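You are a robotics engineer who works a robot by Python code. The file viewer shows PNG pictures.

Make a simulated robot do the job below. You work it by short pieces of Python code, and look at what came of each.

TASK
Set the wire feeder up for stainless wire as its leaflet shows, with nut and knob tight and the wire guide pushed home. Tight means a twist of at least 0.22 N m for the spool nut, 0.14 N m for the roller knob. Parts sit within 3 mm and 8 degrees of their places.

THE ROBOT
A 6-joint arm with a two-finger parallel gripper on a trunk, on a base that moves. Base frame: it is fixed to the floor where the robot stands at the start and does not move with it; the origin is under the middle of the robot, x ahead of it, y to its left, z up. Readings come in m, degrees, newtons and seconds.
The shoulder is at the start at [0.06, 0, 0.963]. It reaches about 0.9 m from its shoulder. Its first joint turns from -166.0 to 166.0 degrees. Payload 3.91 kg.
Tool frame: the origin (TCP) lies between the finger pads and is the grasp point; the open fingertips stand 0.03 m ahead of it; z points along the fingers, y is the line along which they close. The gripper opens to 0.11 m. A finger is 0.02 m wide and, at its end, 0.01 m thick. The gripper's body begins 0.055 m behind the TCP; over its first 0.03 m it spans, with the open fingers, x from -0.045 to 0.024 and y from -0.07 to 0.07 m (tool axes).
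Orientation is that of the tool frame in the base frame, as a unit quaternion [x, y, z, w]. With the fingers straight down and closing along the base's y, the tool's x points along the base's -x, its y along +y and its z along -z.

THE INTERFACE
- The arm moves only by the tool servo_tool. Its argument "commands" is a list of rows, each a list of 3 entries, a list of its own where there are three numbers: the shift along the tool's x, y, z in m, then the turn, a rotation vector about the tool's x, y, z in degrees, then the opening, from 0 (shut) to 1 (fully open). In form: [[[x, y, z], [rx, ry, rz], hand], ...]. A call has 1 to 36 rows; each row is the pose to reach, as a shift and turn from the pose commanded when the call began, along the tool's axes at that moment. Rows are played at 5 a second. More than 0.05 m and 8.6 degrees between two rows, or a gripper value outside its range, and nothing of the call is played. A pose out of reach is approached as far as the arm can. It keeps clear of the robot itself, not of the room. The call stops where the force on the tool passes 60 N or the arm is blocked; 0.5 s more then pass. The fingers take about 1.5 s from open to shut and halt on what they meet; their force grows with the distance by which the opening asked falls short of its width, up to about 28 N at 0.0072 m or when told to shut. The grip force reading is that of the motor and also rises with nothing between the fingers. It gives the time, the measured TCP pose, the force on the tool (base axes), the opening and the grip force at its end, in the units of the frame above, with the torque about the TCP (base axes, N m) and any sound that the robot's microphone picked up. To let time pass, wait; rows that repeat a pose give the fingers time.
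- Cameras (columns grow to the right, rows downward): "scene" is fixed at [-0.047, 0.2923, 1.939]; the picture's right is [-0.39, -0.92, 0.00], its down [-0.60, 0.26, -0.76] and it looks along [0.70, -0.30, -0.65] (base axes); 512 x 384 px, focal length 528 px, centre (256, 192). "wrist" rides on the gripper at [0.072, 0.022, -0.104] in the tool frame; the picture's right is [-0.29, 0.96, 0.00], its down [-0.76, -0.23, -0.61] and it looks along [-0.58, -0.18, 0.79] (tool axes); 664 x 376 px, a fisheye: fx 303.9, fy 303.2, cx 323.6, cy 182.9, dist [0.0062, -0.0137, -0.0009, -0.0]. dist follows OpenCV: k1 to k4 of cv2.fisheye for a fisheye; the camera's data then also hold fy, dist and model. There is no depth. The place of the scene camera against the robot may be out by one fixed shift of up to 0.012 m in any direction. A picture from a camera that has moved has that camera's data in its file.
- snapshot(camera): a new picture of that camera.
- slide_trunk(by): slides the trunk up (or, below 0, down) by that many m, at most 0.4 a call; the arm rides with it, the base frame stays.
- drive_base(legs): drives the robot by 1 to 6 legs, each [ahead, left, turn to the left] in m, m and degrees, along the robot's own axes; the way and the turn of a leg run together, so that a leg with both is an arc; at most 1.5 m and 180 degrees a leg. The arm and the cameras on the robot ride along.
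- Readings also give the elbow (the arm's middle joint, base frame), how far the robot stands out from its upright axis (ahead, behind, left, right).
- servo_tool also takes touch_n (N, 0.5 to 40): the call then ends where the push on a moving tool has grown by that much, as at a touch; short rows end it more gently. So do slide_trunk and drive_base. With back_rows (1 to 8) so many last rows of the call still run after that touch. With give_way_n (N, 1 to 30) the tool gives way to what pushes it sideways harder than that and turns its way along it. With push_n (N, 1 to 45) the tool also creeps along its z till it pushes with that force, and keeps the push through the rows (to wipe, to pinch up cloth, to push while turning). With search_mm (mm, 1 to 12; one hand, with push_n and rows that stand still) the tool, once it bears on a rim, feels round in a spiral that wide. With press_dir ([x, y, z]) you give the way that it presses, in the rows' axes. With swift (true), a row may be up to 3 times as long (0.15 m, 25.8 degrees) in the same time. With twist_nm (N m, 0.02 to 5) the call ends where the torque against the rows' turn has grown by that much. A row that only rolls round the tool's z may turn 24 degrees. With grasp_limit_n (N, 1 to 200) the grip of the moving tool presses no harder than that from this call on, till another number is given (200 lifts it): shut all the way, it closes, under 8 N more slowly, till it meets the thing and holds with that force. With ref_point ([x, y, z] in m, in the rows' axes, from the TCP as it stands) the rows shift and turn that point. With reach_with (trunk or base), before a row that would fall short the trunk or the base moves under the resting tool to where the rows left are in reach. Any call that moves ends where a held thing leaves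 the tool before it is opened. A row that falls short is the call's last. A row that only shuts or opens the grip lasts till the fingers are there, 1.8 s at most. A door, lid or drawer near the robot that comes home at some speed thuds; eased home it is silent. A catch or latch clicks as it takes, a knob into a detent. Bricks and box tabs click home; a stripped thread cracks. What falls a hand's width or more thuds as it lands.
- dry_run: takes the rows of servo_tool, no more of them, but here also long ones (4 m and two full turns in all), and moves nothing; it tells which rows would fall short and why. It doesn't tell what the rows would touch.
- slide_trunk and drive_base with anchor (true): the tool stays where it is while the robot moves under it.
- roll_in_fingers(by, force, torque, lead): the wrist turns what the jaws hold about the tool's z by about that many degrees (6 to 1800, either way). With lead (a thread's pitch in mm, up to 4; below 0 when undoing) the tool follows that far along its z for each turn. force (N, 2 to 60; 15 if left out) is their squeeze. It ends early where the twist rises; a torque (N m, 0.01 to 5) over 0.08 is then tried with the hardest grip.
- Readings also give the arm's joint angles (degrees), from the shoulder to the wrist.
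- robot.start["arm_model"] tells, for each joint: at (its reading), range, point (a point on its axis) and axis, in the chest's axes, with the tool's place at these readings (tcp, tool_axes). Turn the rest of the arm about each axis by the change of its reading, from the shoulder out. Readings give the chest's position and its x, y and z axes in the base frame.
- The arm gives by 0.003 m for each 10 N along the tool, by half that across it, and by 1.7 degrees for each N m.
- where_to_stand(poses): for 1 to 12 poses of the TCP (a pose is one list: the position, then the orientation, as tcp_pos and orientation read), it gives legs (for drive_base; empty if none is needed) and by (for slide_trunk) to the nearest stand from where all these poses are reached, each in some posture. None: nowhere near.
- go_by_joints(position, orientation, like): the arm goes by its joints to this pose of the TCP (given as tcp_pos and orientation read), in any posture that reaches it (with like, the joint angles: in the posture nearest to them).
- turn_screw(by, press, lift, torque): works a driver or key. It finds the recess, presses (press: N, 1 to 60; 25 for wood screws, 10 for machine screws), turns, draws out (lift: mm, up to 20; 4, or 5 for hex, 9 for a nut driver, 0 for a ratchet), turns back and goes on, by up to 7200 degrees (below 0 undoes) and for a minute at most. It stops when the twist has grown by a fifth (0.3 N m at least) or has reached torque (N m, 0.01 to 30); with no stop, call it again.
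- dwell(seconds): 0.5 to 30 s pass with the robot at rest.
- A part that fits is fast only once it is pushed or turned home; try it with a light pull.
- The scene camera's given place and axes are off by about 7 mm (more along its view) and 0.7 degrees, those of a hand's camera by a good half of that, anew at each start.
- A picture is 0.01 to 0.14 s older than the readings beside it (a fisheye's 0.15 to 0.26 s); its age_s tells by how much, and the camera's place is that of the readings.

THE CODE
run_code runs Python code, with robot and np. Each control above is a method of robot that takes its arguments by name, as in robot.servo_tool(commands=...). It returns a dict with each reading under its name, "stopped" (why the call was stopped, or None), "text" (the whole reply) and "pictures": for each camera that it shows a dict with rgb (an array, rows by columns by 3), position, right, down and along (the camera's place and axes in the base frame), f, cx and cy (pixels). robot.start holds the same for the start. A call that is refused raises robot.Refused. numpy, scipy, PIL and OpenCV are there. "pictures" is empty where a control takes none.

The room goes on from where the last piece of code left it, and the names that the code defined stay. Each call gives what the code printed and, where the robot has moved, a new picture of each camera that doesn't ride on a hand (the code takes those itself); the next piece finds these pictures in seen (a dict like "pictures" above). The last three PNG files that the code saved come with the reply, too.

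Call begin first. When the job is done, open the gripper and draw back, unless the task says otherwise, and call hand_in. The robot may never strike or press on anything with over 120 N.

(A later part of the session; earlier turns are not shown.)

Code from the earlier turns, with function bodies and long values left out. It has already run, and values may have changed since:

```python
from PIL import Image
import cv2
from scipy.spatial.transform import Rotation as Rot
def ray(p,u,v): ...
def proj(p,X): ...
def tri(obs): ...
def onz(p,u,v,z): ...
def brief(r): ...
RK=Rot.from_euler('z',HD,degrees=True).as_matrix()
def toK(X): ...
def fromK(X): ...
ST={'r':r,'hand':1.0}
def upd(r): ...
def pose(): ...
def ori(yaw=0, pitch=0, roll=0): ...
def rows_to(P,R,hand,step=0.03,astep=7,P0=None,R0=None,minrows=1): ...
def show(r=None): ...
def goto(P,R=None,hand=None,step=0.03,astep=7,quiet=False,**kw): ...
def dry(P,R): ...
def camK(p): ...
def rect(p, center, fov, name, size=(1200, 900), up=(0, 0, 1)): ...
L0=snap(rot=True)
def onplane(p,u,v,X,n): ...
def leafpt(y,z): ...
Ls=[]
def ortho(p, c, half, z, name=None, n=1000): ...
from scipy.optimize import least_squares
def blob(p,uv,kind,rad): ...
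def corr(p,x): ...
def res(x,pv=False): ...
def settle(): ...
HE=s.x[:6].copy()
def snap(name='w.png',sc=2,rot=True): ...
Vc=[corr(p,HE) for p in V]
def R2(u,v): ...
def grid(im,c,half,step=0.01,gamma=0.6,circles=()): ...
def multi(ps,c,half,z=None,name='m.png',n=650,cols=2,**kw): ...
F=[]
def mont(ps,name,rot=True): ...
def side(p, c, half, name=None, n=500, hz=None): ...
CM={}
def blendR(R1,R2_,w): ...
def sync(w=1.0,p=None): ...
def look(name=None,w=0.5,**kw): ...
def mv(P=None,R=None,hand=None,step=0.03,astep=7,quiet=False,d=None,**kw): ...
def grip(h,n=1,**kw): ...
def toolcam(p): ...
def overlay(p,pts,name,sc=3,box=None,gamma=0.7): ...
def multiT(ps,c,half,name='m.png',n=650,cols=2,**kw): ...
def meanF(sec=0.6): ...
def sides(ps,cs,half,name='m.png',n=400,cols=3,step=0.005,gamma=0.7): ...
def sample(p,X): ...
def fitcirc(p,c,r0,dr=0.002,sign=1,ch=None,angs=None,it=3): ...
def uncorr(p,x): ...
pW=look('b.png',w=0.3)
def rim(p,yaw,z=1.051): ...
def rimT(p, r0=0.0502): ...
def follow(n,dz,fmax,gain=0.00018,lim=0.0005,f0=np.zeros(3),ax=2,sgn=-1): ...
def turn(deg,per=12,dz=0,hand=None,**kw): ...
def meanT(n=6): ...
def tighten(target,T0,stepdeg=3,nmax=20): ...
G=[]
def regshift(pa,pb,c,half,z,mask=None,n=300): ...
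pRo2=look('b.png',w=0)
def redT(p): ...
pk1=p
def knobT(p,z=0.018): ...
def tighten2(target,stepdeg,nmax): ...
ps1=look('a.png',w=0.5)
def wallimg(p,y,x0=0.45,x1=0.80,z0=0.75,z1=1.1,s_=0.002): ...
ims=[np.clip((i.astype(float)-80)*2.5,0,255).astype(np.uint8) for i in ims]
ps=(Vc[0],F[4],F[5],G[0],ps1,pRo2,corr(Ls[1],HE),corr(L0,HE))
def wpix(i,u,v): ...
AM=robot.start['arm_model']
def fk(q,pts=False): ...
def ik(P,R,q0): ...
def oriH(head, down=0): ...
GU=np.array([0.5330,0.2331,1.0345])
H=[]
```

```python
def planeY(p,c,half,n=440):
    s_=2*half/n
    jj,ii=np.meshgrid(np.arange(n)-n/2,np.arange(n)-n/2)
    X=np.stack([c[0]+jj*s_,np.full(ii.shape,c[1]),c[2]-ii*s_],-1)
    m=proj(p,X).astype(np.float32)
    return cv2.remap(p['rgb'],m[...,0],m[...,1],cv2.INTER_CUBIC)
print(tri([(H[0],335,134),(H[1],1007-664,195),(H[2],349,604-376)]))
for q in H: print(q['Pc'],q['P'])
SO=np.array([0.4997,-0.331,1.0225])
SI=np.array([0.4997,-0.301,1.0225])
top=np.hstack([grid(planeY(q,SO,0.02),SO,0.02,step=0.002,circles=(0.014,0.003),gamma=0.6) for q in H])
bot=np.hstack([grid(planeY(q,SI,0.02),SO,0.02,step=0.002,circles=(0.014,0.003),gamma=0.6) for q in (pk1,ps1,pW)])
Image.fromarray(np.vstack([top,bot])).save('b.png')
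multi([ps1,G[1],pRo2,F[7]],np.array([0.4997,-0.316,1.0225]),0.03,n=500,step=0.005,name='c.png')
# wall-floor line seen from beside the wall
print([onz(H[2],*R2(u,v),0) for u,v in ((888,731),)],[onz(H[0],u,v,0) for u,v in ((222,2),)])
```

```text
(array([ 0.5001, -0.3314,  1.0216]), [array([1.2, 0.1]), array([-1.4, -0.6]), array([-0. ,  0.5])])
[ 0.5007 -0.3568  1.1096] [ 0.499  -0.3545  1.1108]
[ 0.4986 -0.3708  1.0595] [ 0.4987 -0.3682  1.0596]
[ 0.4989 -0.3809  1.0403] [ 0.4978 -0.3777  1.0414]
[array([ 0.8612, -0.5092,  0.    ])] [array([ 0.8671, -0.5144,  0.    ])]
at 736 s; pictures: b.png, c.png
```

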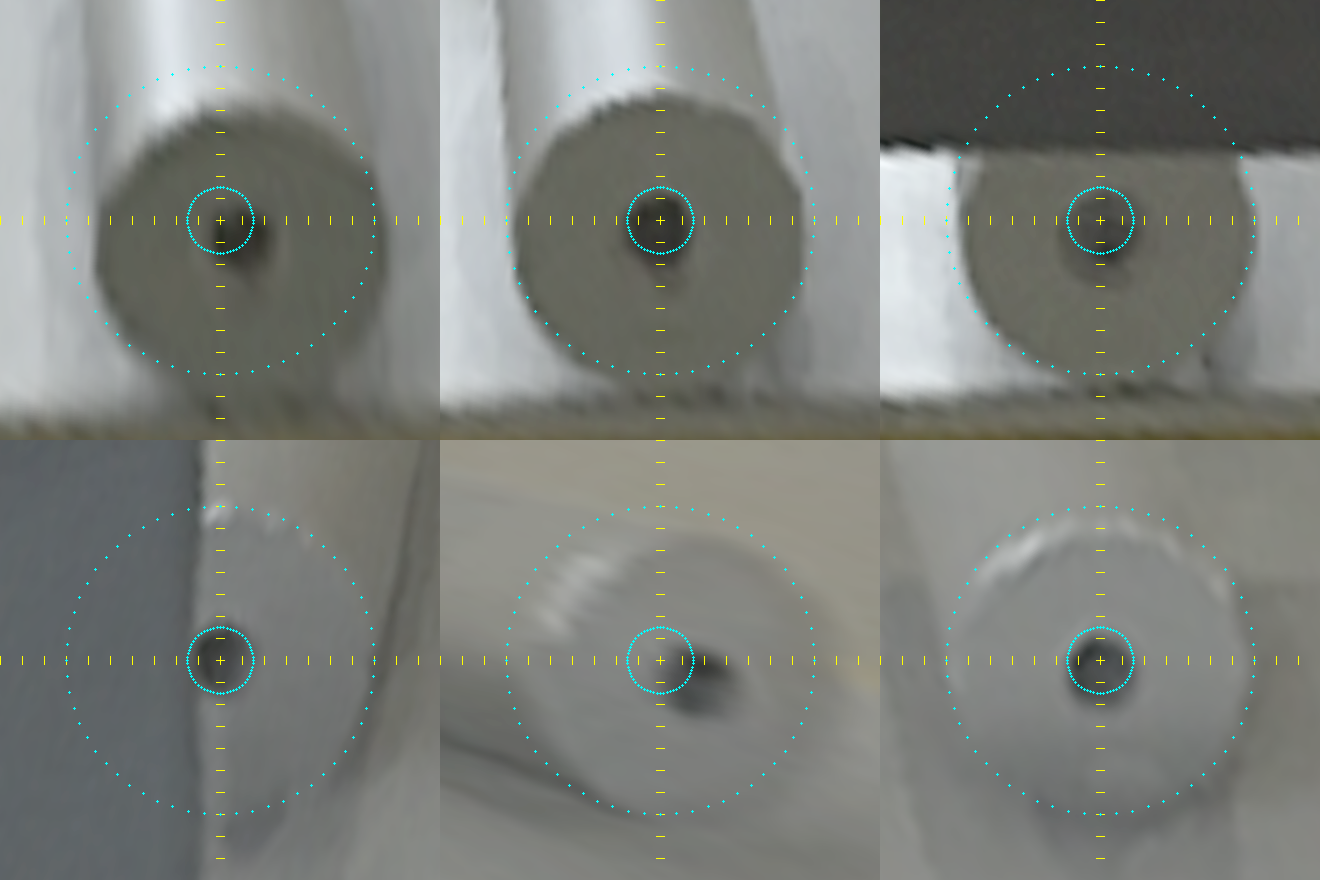

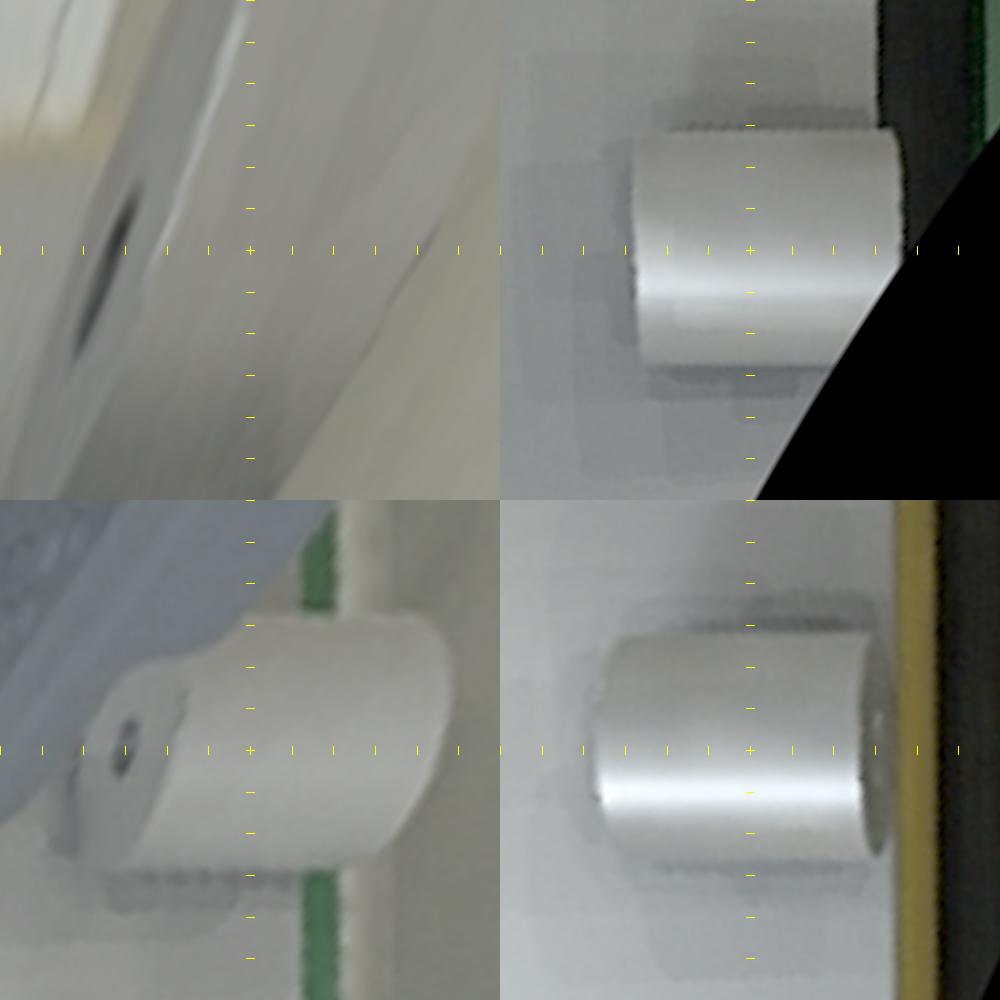

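```python
SO=np.array([0.4997,-0.332,1.022])
def jpath(P,R,q0,n=None):
    qa=np.array(ST['r']['joint angles'],float);qb,c_=ik(np.array(P,float),R,q0)
    n=n or int(np.ceil(np.abs(qb-qa).max()/5))
    Pa,Ra=fk(qa);dP=CM['P']-Pa;dR=Rot.from_matrix(Ra.T@CM['R']).as_rotvec()
    out=[]
    for i in range(1,n+1):
        s_=i/n;s_=s_*s_*(3-2*s_)*0.5+0.5*s_
        p_,r_=fk(qa+(qb-qa)*s_);out.append((p_+dP*(1-s_),r_@Rot.from_rotvec(dR*(1-s_)).as_matrix()))
    return out,qb
def play(path,hand=None,chunk=18,**kw):
    if hand is None: hand=ST['hand']
    ST['hand']=hand
    for k in range(0,len(path),chunk):
        seg=path[k:k+chunk]
        rows=[[list(map(float,CM['R'].T@(p_-CM['P']))),list(map(float,Rot.from_matrix(CM['R'].T@r_).as_rotvec(degrees=True))),float(hand)] for p_,r_ in seg]
        r=upd(robot.servo_tool(commands=rows,**kw))
        if r['stopped'] or 'short' in r['text']: sync();show();return r
        CM['P'],CM['R']=seg[-1]
    show();return r
mv([0.4997,-0.36,1.08],step=0.012,quiet=True)
mv([0.49,-0.30,1.16],quiet=True)
mv([0.47,-0.1,1.22],ori(30,0),quiet=True)
mv([0.44,0.17,1.22],ori(20,0),hand=0.4);look(None,w=0.7)
path,qb=jpath([0.45,0.2331,1.18],oriH(0),[-49,18,0,116,-121,63,-37]);print(qb,len(path))
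print(np.array([p_ for p_,r_ in path])[::3])
```

```text
P [0.4401 0.173  1.2188] ypr [20.3 -0.4  0. ] F [-0.3 -0.1  0.2] T [ 0.03  0.04 -0.02] w 0.044 g 0.0 q [-24.3, 17.6, 0.0, 69.6, 0.1, 93.0, 4.0] stop None t 743.3
   >> joints allow a turn about the tool's z of: [160.0, -170.0]
[ -51.202    17.6199    0.      117.2427 -119.5406   63.6212  -38.1028] 24
[[0.4413 0.1661 1.2127]
 [0.4443 0.143  1.192 ]
 [0.4509 0.1168 1.1774]
 [0.4622 0.0998 1.1754]
 [0.475  0.1038 1.1832]
 [0.4818 0.1313 1.1915]
 [0.4766 0.173  1.1926]
 [0.4613 0.2133 1.1859]]
at 744 s; pictures: scene
```

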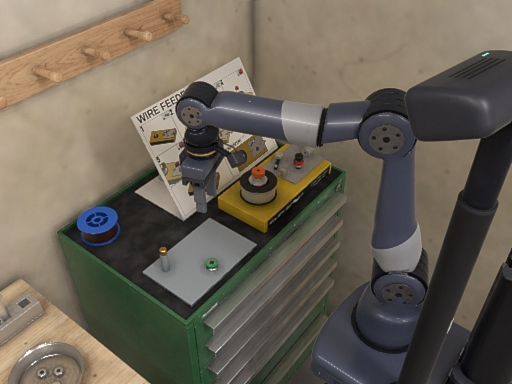

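```python
path,qb=jpath([0.45,0.2331,1.18],oriH(0),[-49,18,0,116,-121,63,-37],n=34)
r=play(path,chunk=34);print(r['stands out'],r['elbow'])
p=look('a.png',w=0.7,rot=False);print(p['Pc'],p['Rc'])
```

```text
P [0.4489 0.2346 1.179 ] ypr [-14.2 -89.8 165.8] F [-0.2 -1.   0.9] T [ 0.02 -0.02  0.  ] w 0.044 g 0.1 q [-51.6, 17.6, 0.0, 117.4, -119.3, 64.1, -38.1] stop None t 751.4
   >> joints allow a turn about the tool's z of: [210.0, -130.0]
[0.48, 0.296, 0.296, 0.296] [0.5261, -0.2149, 1.4404]
[0.4506 0.2322 1.1783] [[-0.0023 -0.0031  1.    ]
 [ 0.0012 -1.     -0.0031]
 [ 1.      0.0012  0.0023]]
at 752 s; pictures: scene, a.png
```

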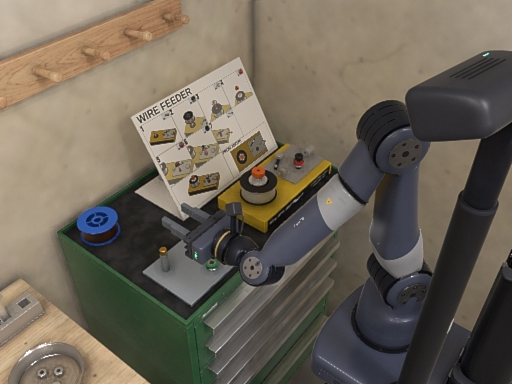

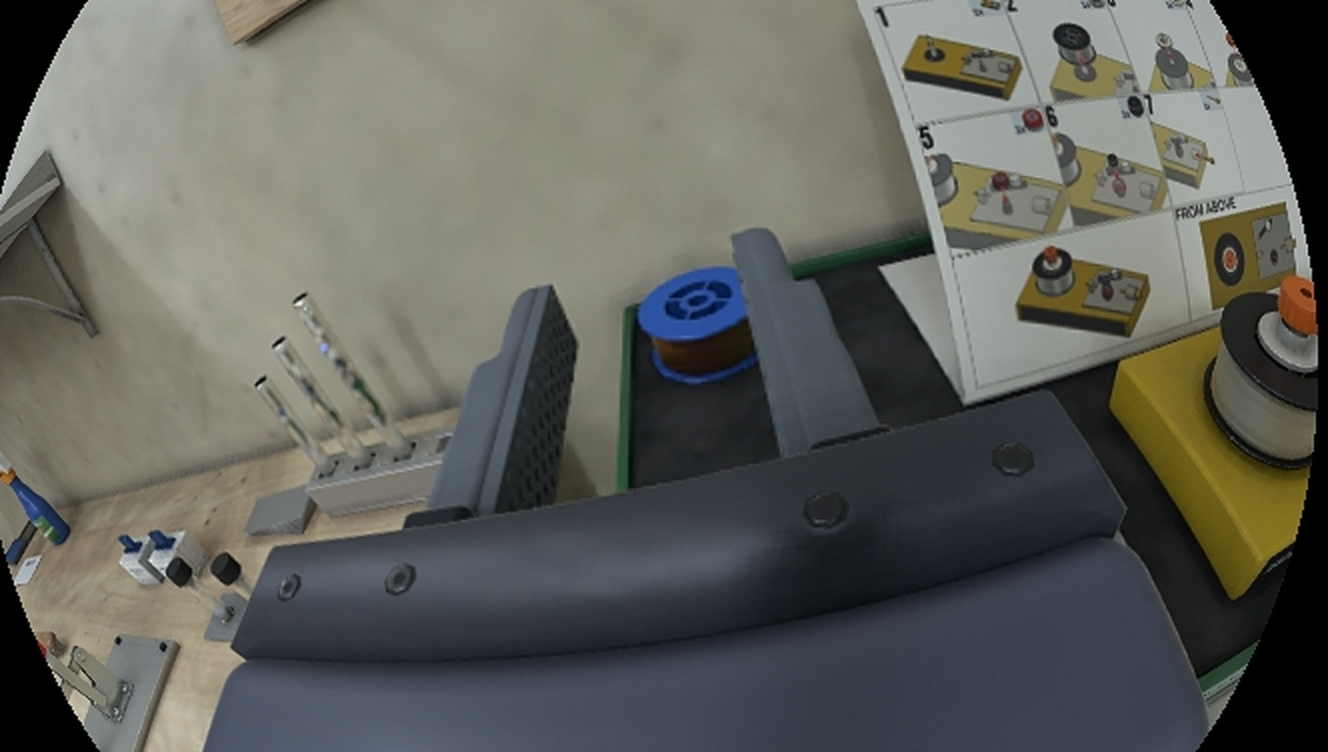

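```python
mv([0.475,0.2331,1.08],oriH(0),step=0.02,quiet=True);g1=look(None,w=0.6)
mv([0.48,0.2331,1.038],oriH(0),step=0.005,touch_n=4);g2=look('a.png',w=0.6,rot=False)
GT=np.array([0.5333,0.2331,1.039])
sides([g1,g2],[GT-[0,0,0.008]]*2,0.03,'b.png',n=600,cols=2,step=0.002,gamma=0.8)
multi([g1,g2],GT,0.012,n=500,step=0.002,circles=(0.008,),name='c.png',gamma=1)
print(g1['Pc'],g2['Pc'],g2['P'])
```

```text
P [0.4805 0.2356 1.0382] ypr [-14.2 -89.8 165.8] F [-0.3 -0.1 -0.5] T [-0.03  0.01 -0.01] w 0.044 g 0.0 q [-47.4, 44.1, 0.0, 116.0, -130.8, 76.8, -15.0] stop None t 756.3
   >> joints allow a turn about the tool's z of: [180.0, -150.0]
[0.4767 0.2313 1.0804] [0.4808 0.2335 1.0393] [0.4805 0.2358 1.0381]
at 757 s; pictures: scene, a.png, b.png, c.png
```

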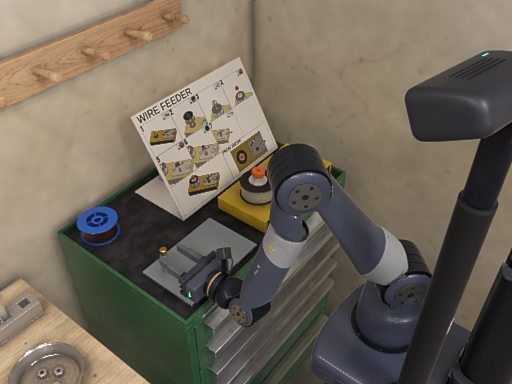

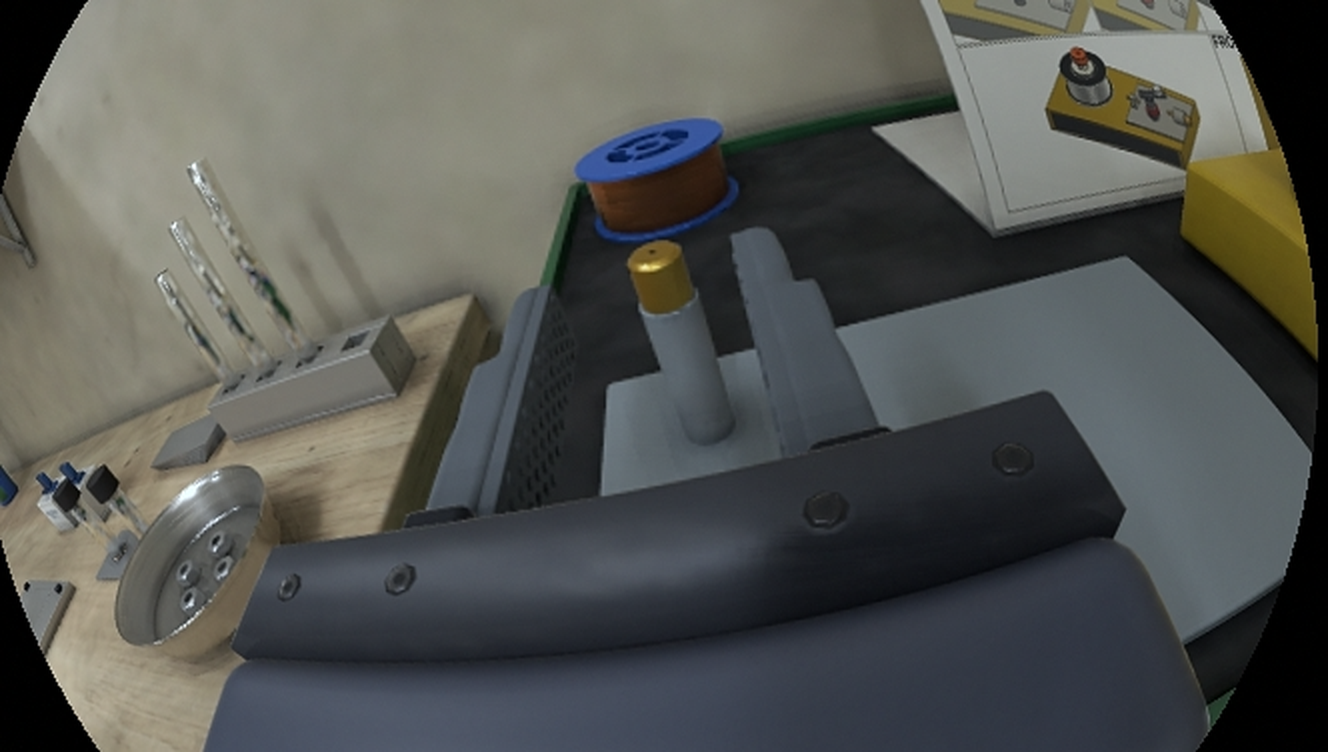

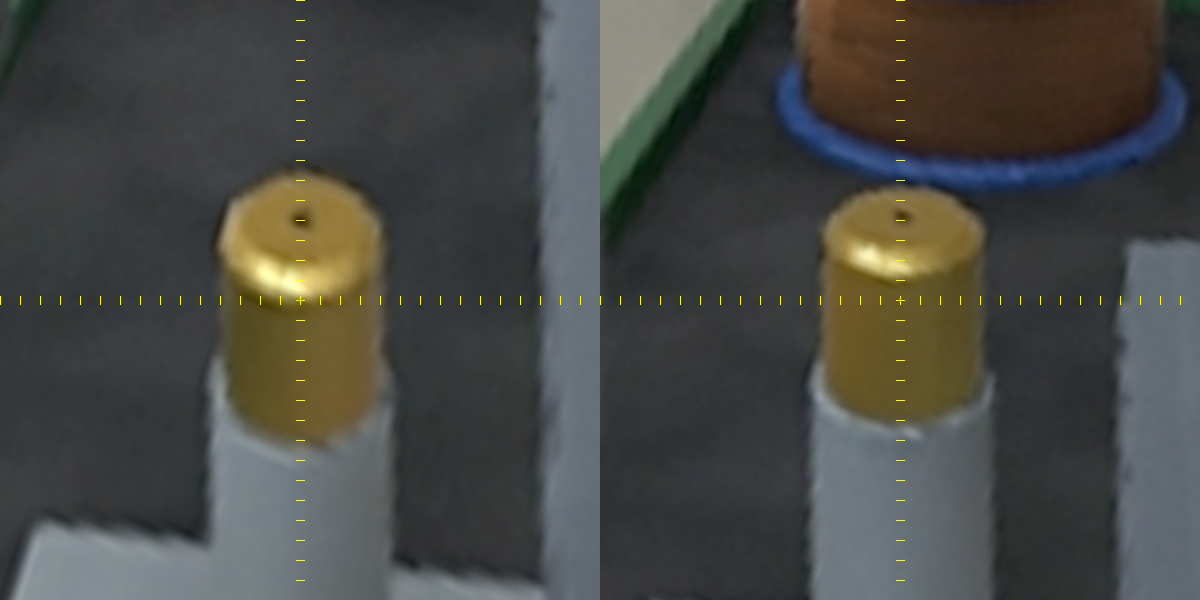

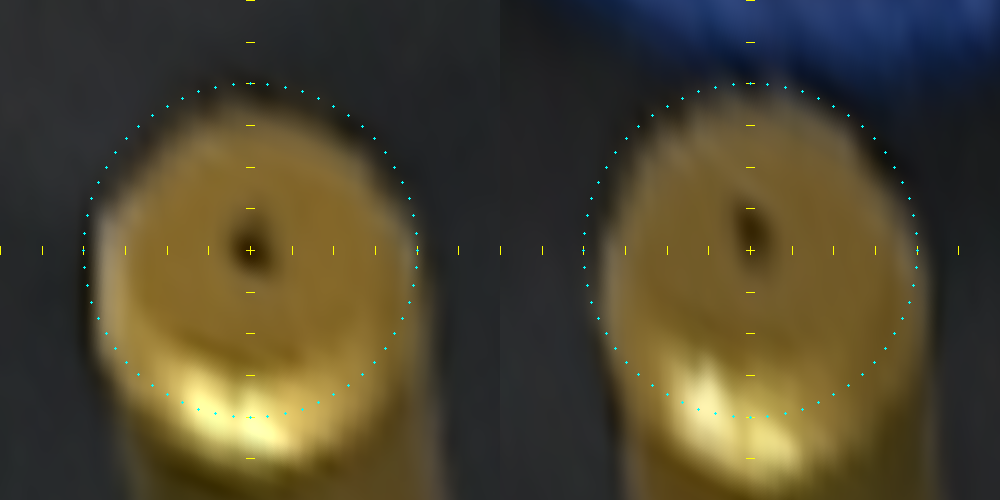

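```python
mv(d=[0.0325,-0.0004,-0.0041],R=oriH(0),step=0.004,touch_n=3)
g3=look(None,w=0,rot=False);print(g3['Pc'],g3['P'])
sides([g3],[GT-[0,0,0.008]],0.03,'b.png',n=700,cols=1,step=0.002,gamma=0.8)
Image.fromarray(overlay(g3,[g3['Pc']+g3['Rc']@np.array([x,0,z]) for x in (-0.01,0.01) for z in np.arange(0,0.031,0.005)]+[GT],None,sc=5,box=(230,80,450,260))).save('a.png')
```

```text
P [0.5124 0.2343 1.0327] ypr [-59.3 -89.9 120.9] F [0.4 0.  0.1] T [-0.02  0.   -0.01] w 0.044 g 0.0 q [-43.3, 46.1, 0.0, 111.8, -134.4, 74.3, -15.6] stop None t 759.0
   >> joints allow a turn about the tool's z of: [180.0, -150.0]
[0.5126 0.2323 1.0334] [0.5122 0.2343 1.0327]
at 760 s; pictures: scene, b.png, a.png
```

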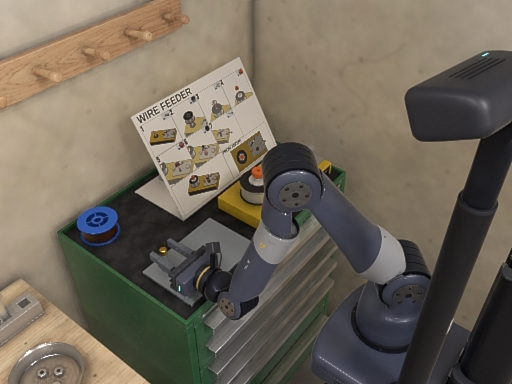

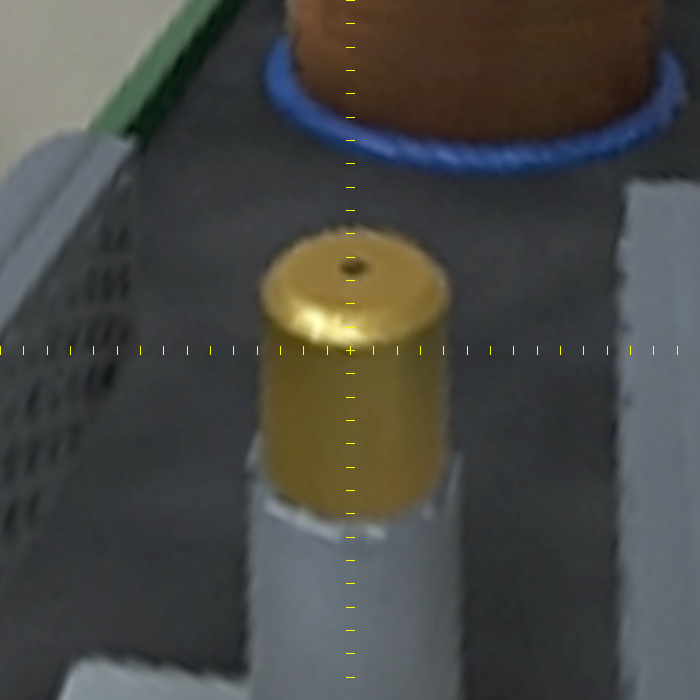

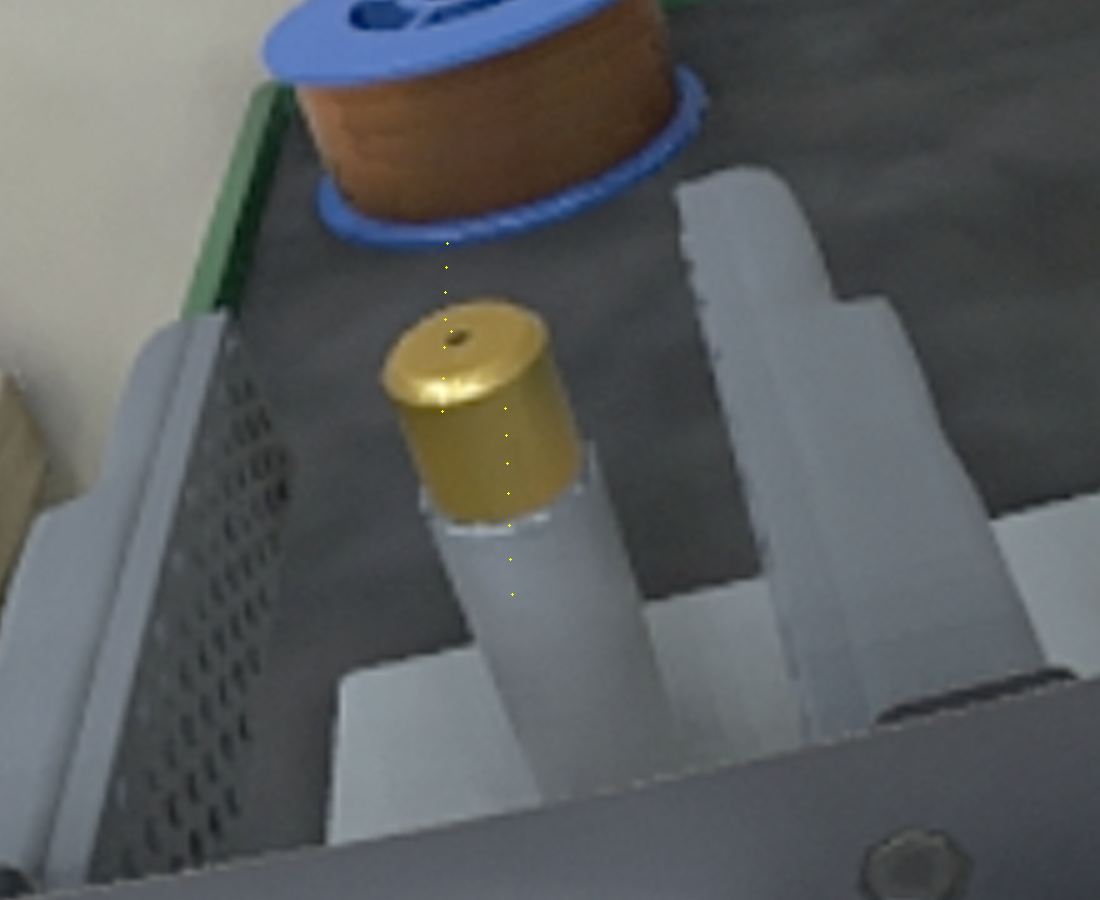

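```python
mv(d=[0,0.0005,0.0005],quiet=True)
grip(0.2);grip(0.0,grasp_limit_n=200)
print(meanF());g4=snap(None)
mv(d=[0,0,0.012],step=0.002,touch_n=5);print(meanF())
if not ST['r']['stopped']:
    mv(d=[0,0,0.06],step=0.005,touch_n=5);print(meanF())
g5=look('a.png',w=0,rot=False);print(g5['Pc'],g5['P'])
```

```text
P [0.5116 0.2344 1.0345] ypr [-59.1 -89.8 120.7] F [ 0.8 -1.  -0.4] T [ 0.03 -0.01  0.03] w 0.0221 g 0.0 q [-43.1, 45.9, 0.0, 112.0, -135.1, 74.0, -15.5] stop None t 760.8
   >> mean force: [0.02, 0.17, 0.2] | joints allow a turn about the tool's z of: [180.0, -150.0]
P [0.5121 0.2341 1.0347] ypr [-77.5 -89.8 102.2] F [-0.3 -0.8  0. ] T [-0.01  0.02 -0.03] w 0.0148 g 28.3 q [-43.0, 45.8, 0.0, 112.0, -135.2, 73.9, -15.6] stop None t 761.4
   >> mean force: [0.19, -0.24, 0.12] | joints allow a turn about the tool's z of: [180.0, -150.0]
[0.5024 0.3195 0.09  ]
P [0.5128 0.2349 1.0469] ypr [-104.1  -89.8   75.7] F [ 0.4 -0.   0.1] T [ 0.    0.02 -0.02] w 0.0148 g 27.8 q [-43.2, 43.7, 0.0, 112.3, -134.6, 72.7, -16.9] stop None t 763.7
   >> joints allow a turn about the tool's z of: [190.0, -150.0]
[ 0.073  -0.0963 -0.41  ]
P [0.5117 0.2358 1.107 ] ypr [-70.3 -89.7 109.2] F [ 0.3 -0.1  0. ] T [ 0.01  0.02 -0.02] w 0.0148 g 27.7 q [-43.3, 33.5, 0.0, 112.4, -131.8, 65.8, -24.8] stop None t 767.4
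   >> joints allow a turn about the tool's z of: [190.0, -140.0]
[ 0.1419 -0.179   0.14  ]
[0.5131 0.2325 1.1059] [0.5113 0.2354 1.1057]
at 769 s; pictures: scene, a.png
```

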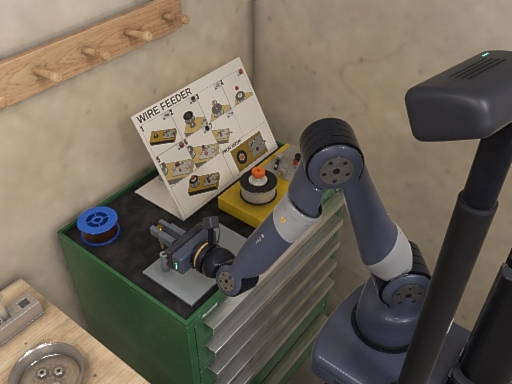

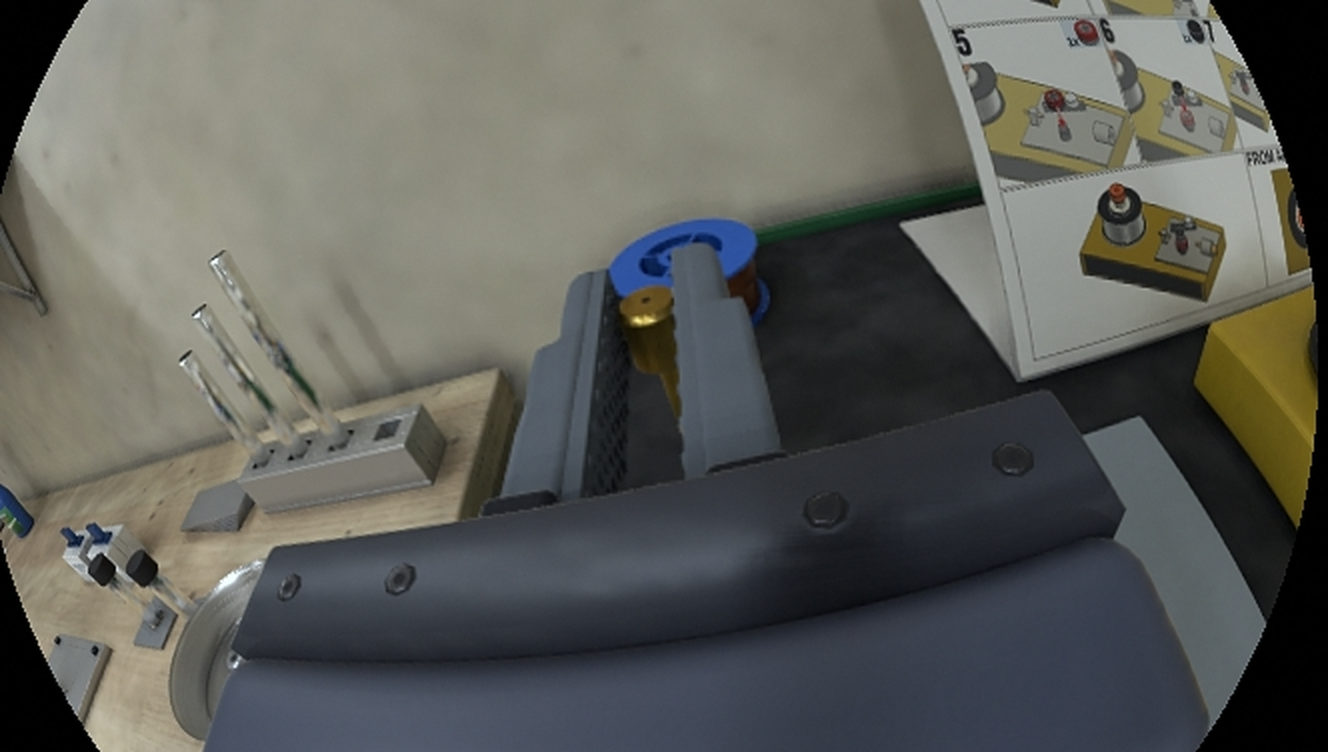

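```python
print(CM['P'],g4['Pc'],g4['P'])
z_pick=CM['P'][2]-0.072
mv(d=[0.006,0,-0.008],step=0.003,quiet=True)
mv(d=[0,0,-0.022],step=0.001,touch_n=2)
g6=look(None,w=0);print(g6['Pc'],g6['P'],z_pick)
mv(d=[0,0,0.03],step=0.006,quiet=True)
g7=look(None,w=0.5)
pts=[[x,0,0.0205] for x in np.arange(-0.064,0.0045,0.004)]
Image.fromarray(np.hstack([overlay(toolcam(g),pts,None,sc=6,box=(290,120,370,240),gamma=0.55) for g in (g4,g5,g7)])).save('a.png')
```

```text
[0.5129 0.2339 1.107 ] [0.514  0.2331 1.0344] [0.5121 0.2341 1.0347]
P [0.5184 0.2345 1.086 ] ypr [-77.5 -89.8 102.2] F [ 0.4 -0.  -0.4] T [ 0.02 -0.   -0.02] w 0.0148 g 27.9 q [-42.3, 37.2, 0.0, 111.7, -133.6, 67.4, -22.1] stop stopped in row 15: the force on the tool changed by as much as was asked; the commanded pose now lies on the row's line, as far along as the tool got t 773.2
   >> joints allow a turn about the tool's z of: [190.0, -150.0] | stopped in row 15: the force on the tool changed by as much as was asked; the commanded pose now lies on the row's line, as far along as the tool got
[0.5187 0.2334 1.0853] [0.5175 0.2348 1.0864] 1.0349725632183868
at 776 s; pictures: scene, a.png
```

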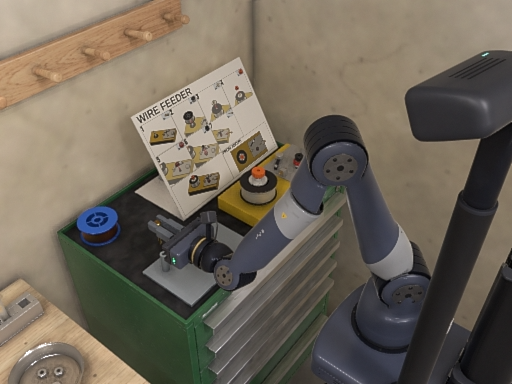

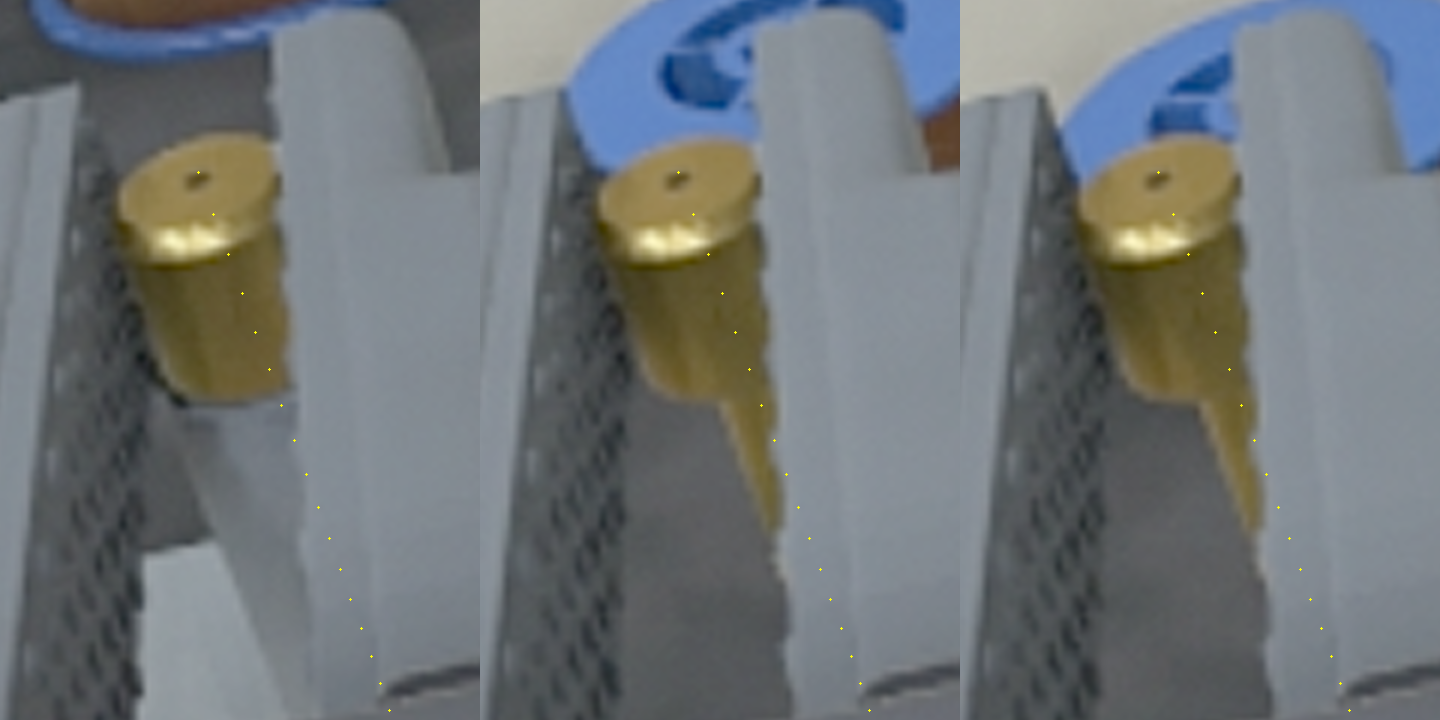

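```python
mv([0.50,0.2331,1.17],oriH(0),step=0.015,quiet=True)
mv([0.45,0.2331,1.20],oriH(0),step=0.02,quiet=True);look(None,w=0.7)
path,qb=jpath([0.44,0.15,1.23],ori(40,0),[-24,17,0,70,0,93,-16],n=36);print(qb,np.min([p_[2] for p_,r_ in path]))
play(path,chunk=36)
mv([0.47,-0.15,1.19],ori(90,0),step=0.02,astep=5,quiet=True)
mv([0.4997,-0.33,1.14],ori(90,0),step=0.02,quiet=True);look(None,w=0.7)
r=mv([0.4997,-0.378,1.075],ori(90,0),step=0.01,touch_n=4);print(r['stands out'])
h1=look('a.png',w=0.6);print(h1['Pc'],h1['P'],CM['P'])
Image.fromarray(np.hstack([overlay(toolcam(g),pts,None,sc=6,box=(290,120,370,240),gamma=0.55) for g in (g5,h1)])).save('b.png')
Image.fromarray(np.hstack([grid(planeY(q,SO,0.02),SO,0.02,step=0.002,circles=(0.0135,0.003),gamma=0.6) for q in (H[1],H[2],h1)])).save('c.png')
```

```text
[-21.3786  16.2981   0.      69.4746  -0.0182  94.2513 -18.6206] 1.189231599162732
P [0.4387 0.1499 1.2305] ypr [39.8  0.2  0.1] F [ 0.2  0.2 -0.2] T [0.   0.02 0.01] w 0.0148 g 28.2 q [-21.5, 15.6, 0.0, 70.0, 0.0, 94.2, -18.5] stop None t 786.3
   >> joints allow a turn about the tool's z of: [190.0, -150.0]
P [ 0.5002 -0.3783  1.0744] ypr [89.8  0.2  0.1] F [-0.2 -0.7 -0.1] T [-0.03 -0.03  0.02] w 0.0148 g 27.6 q [40.7, 47.9, 0.0, 48.7, 0.1, 83.4, -130.7] stop None t 797.4
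   >> joints allow a turn about the tool's z of: [300.0, -40.0]
[0.557, 0.296, 0.296, 0.478]
[ 0.5004 -0.3804  1.0732] [ 0.5003 -0.3783  1.0745] [ 0.5001 -0.379   1.0742]
at 798 s; pictures: scene, a.png, b.png, c.png
```

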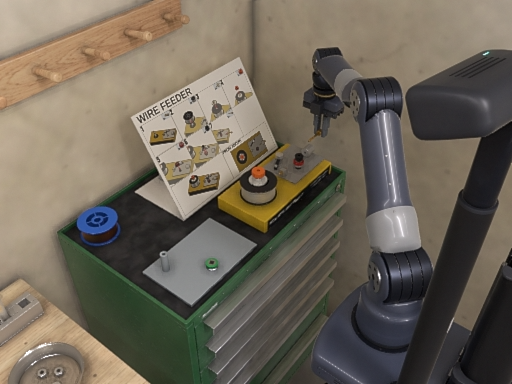

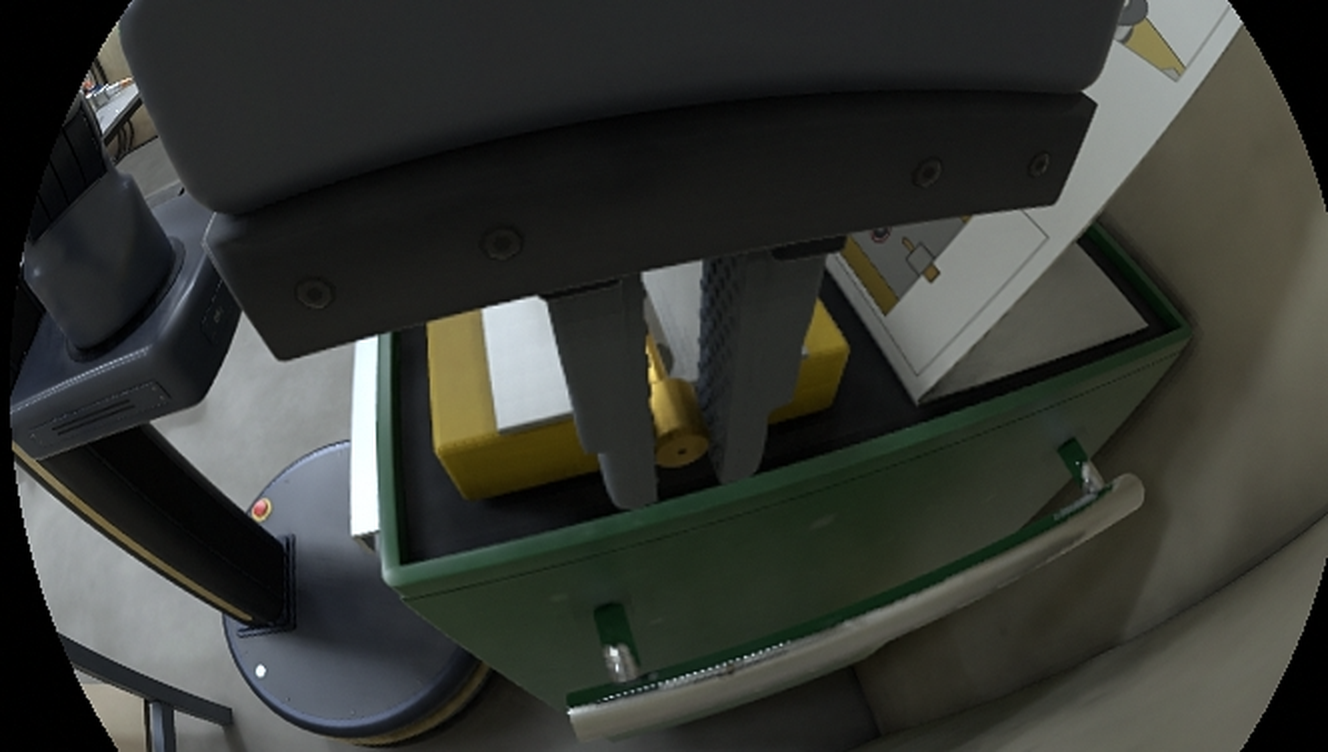

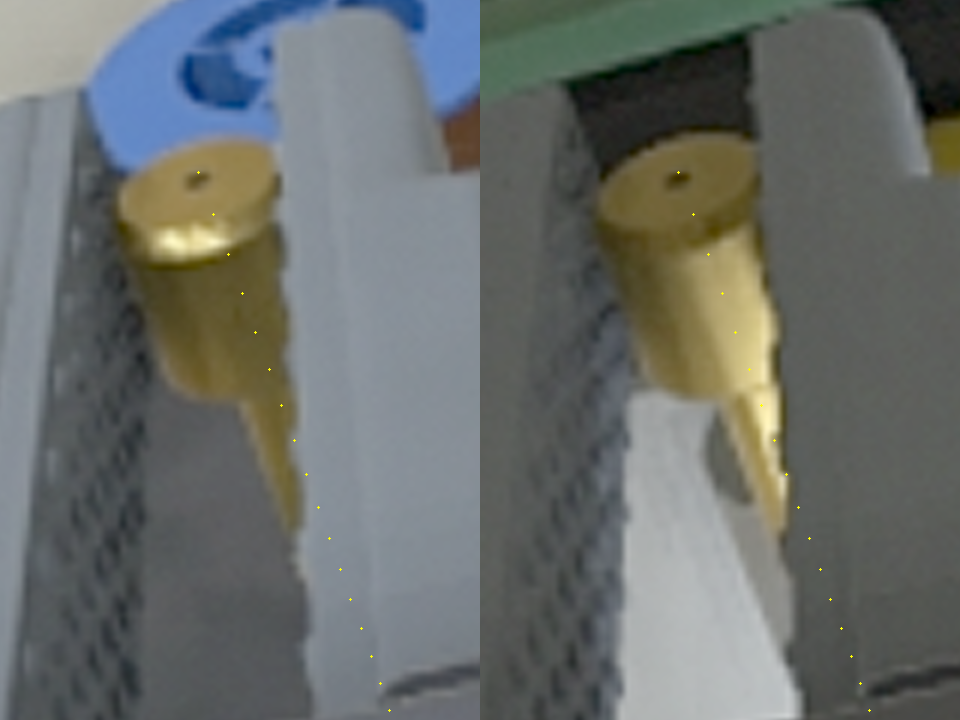

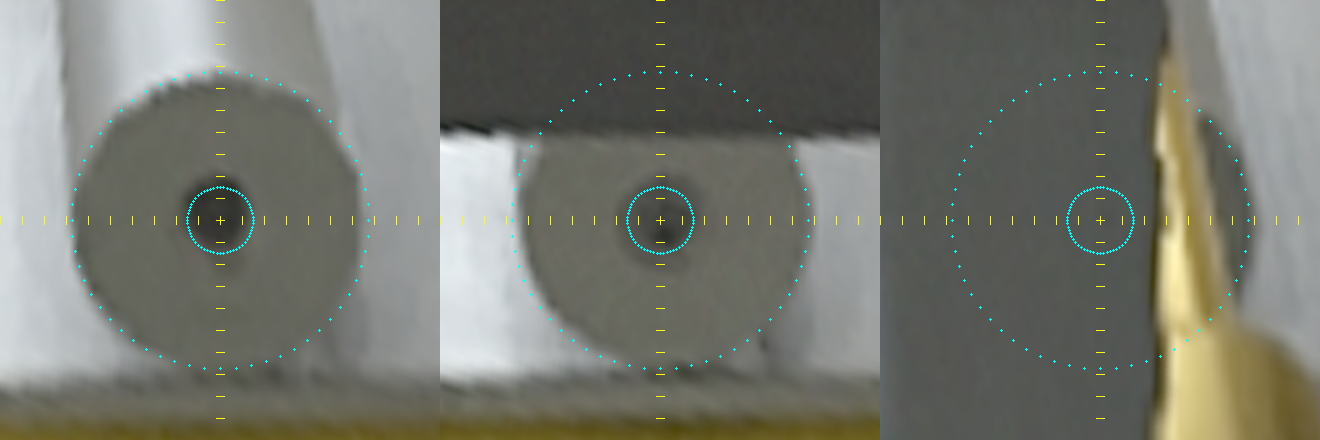

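```python
r=mv(d=[0,-0.0175,-0.008],R=ori(90,0),step=0.002,touch_n=2.5);print(r['stands out'])
if not r['stopped']:
    r=mv(d=[0,0,1.042-CM['P'][2]],step=0.0015,touch_n=2);print(r['stands out'])
h2=look('a.png',w=0);print(h2['Pc'],h2['P'],CM['P'],ST['r']['mean force'])
multi([H[2],h1,h2],np.array([0.445,-0.335,1.002]),0.03,n=440,cols=3,step=0.005,name='b.png')
```

```text
P [ 0.4992 -0.3953  1.0676] ypr [89.8  0.2  0.1] F [-0.6  0.1 -0.3] T [-0.02 -0.02  0.02] w 0.0148 g 27.7 q [41.9, 50.2, 0.0, 46.0, 0.1, 83.9, -132.0] stop None t 800.7
   >> joints allow a turn about the tool's z of: [300.0, -40.0]
[0.557, 0.296, 0.296, 0.495]
P [ 0.4997 -0.394   1.0429] ypr [89.8  0.2  0.1] F [-0.   0.4 -1. ] T [-0.    0.01 -0.01] w 0.0148 g 28.4 q [41.9, 51.1, 0.0, 48.4, 0.1, 80.5, -131.9] stop None t 804.4
   >> joints allow a turn about the tool's z of: [300.0, -40.0]
[0.557, 0.296, 0.296, 0.494]
[ 0.4998 -0.3975  1.0431] [ 0.4997 -0.394   1.0429] [ 0.5001 -0.3965  1.042 ] [0.31, -0.18, -0.16]
at 805 s; pictures: scene, a.png, b.png
```

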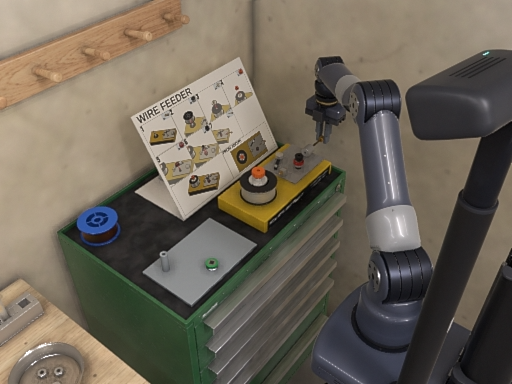

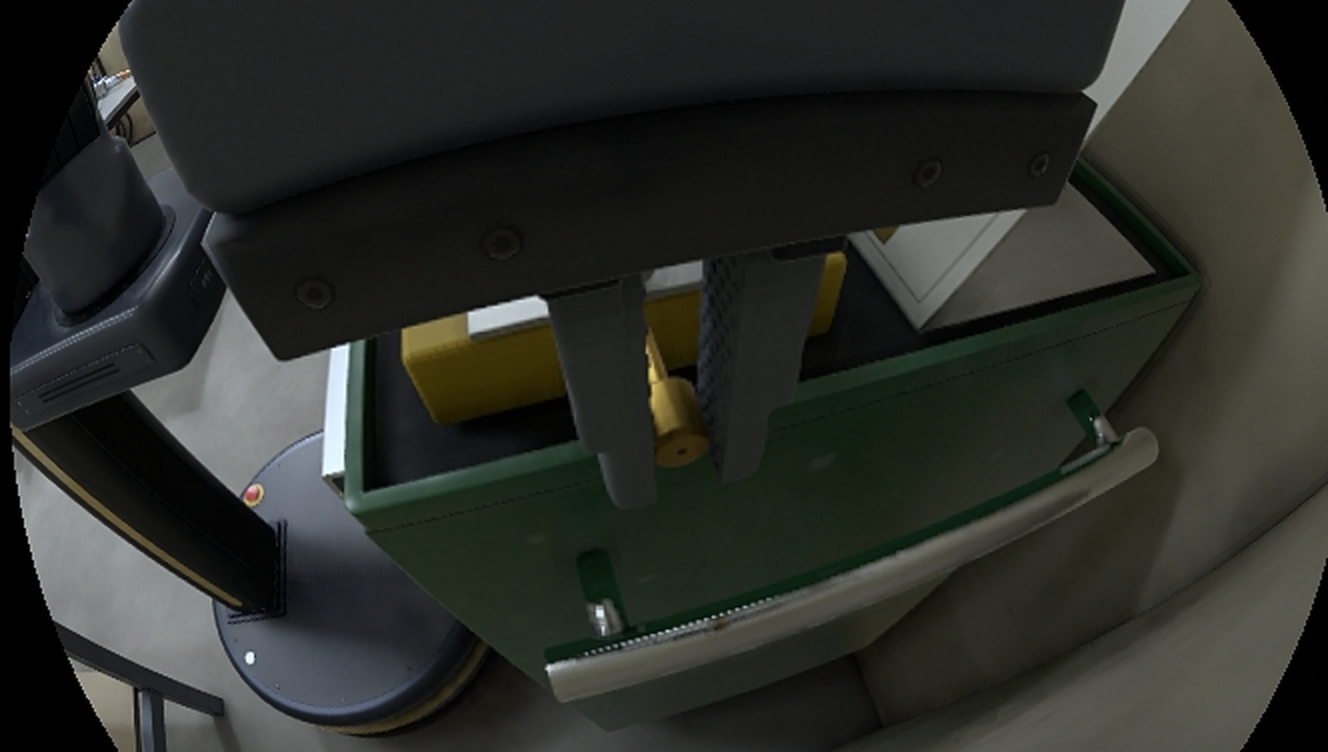

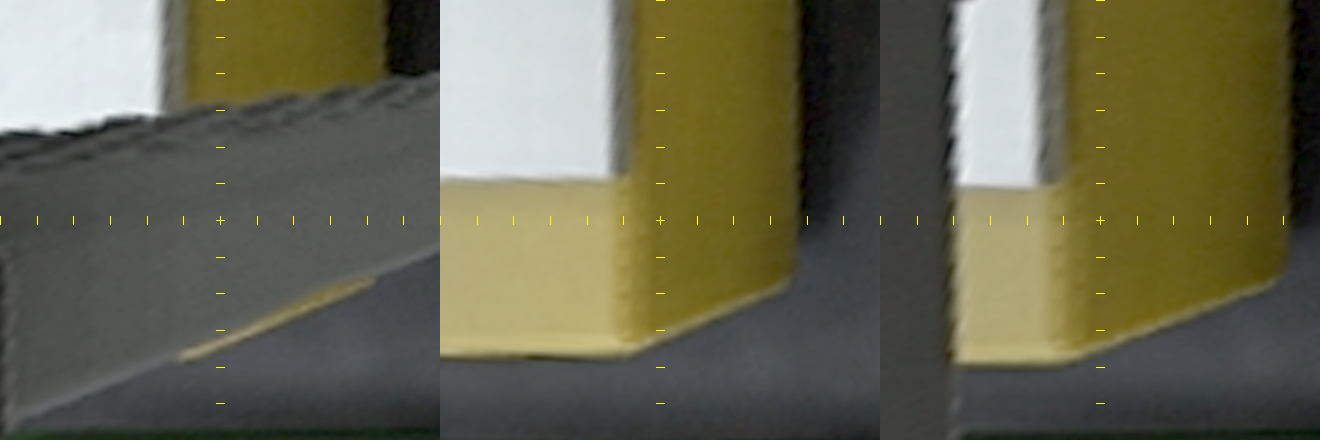

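```python
mv(d=[-0.0003,0,-0.0006],quiet=True)
r=mv(d=[0,0.016,0],step=0.001,touch_n=2)
print(meanF(),np.array(ST['r']['ft_torque'])@RK)
h3=look('a.png',w=0);print(h3['Pc'],h3['P'],CM['P'])
Image.fromarray(np.hstack([overlay(toolcam(g),pts,None,sc=6,box=(290,120,370,250),gamma=0.55) for g in (h2,h3)])).save('b.png')
```

```text
P [ 0.4996 -0.3788  1.0423] ypr [89.8  0.2  0.1] F [ 0.7 -0.2  0.4] T [ 0.    0.04 -0.02] w 0.0148 g 27.9 q [40.7, 49.3, 0.0, 51.8, 0.2, 78.9, -130.8] stop None t 809.2
   >> joints allow a turn about the tool's z of: [300.0, -40.0]
[ 0.4184 -0.0671  0.08  ] [-0.0128  0.0183  0.01  ]
[ 0.5003 -0.3815  1.042 ] [ 0.4996 -0.3789  1.0424] [ 0.4998 -0.3805  1.0414]
at 810 s; pictures: scene, a.png, b.png
```

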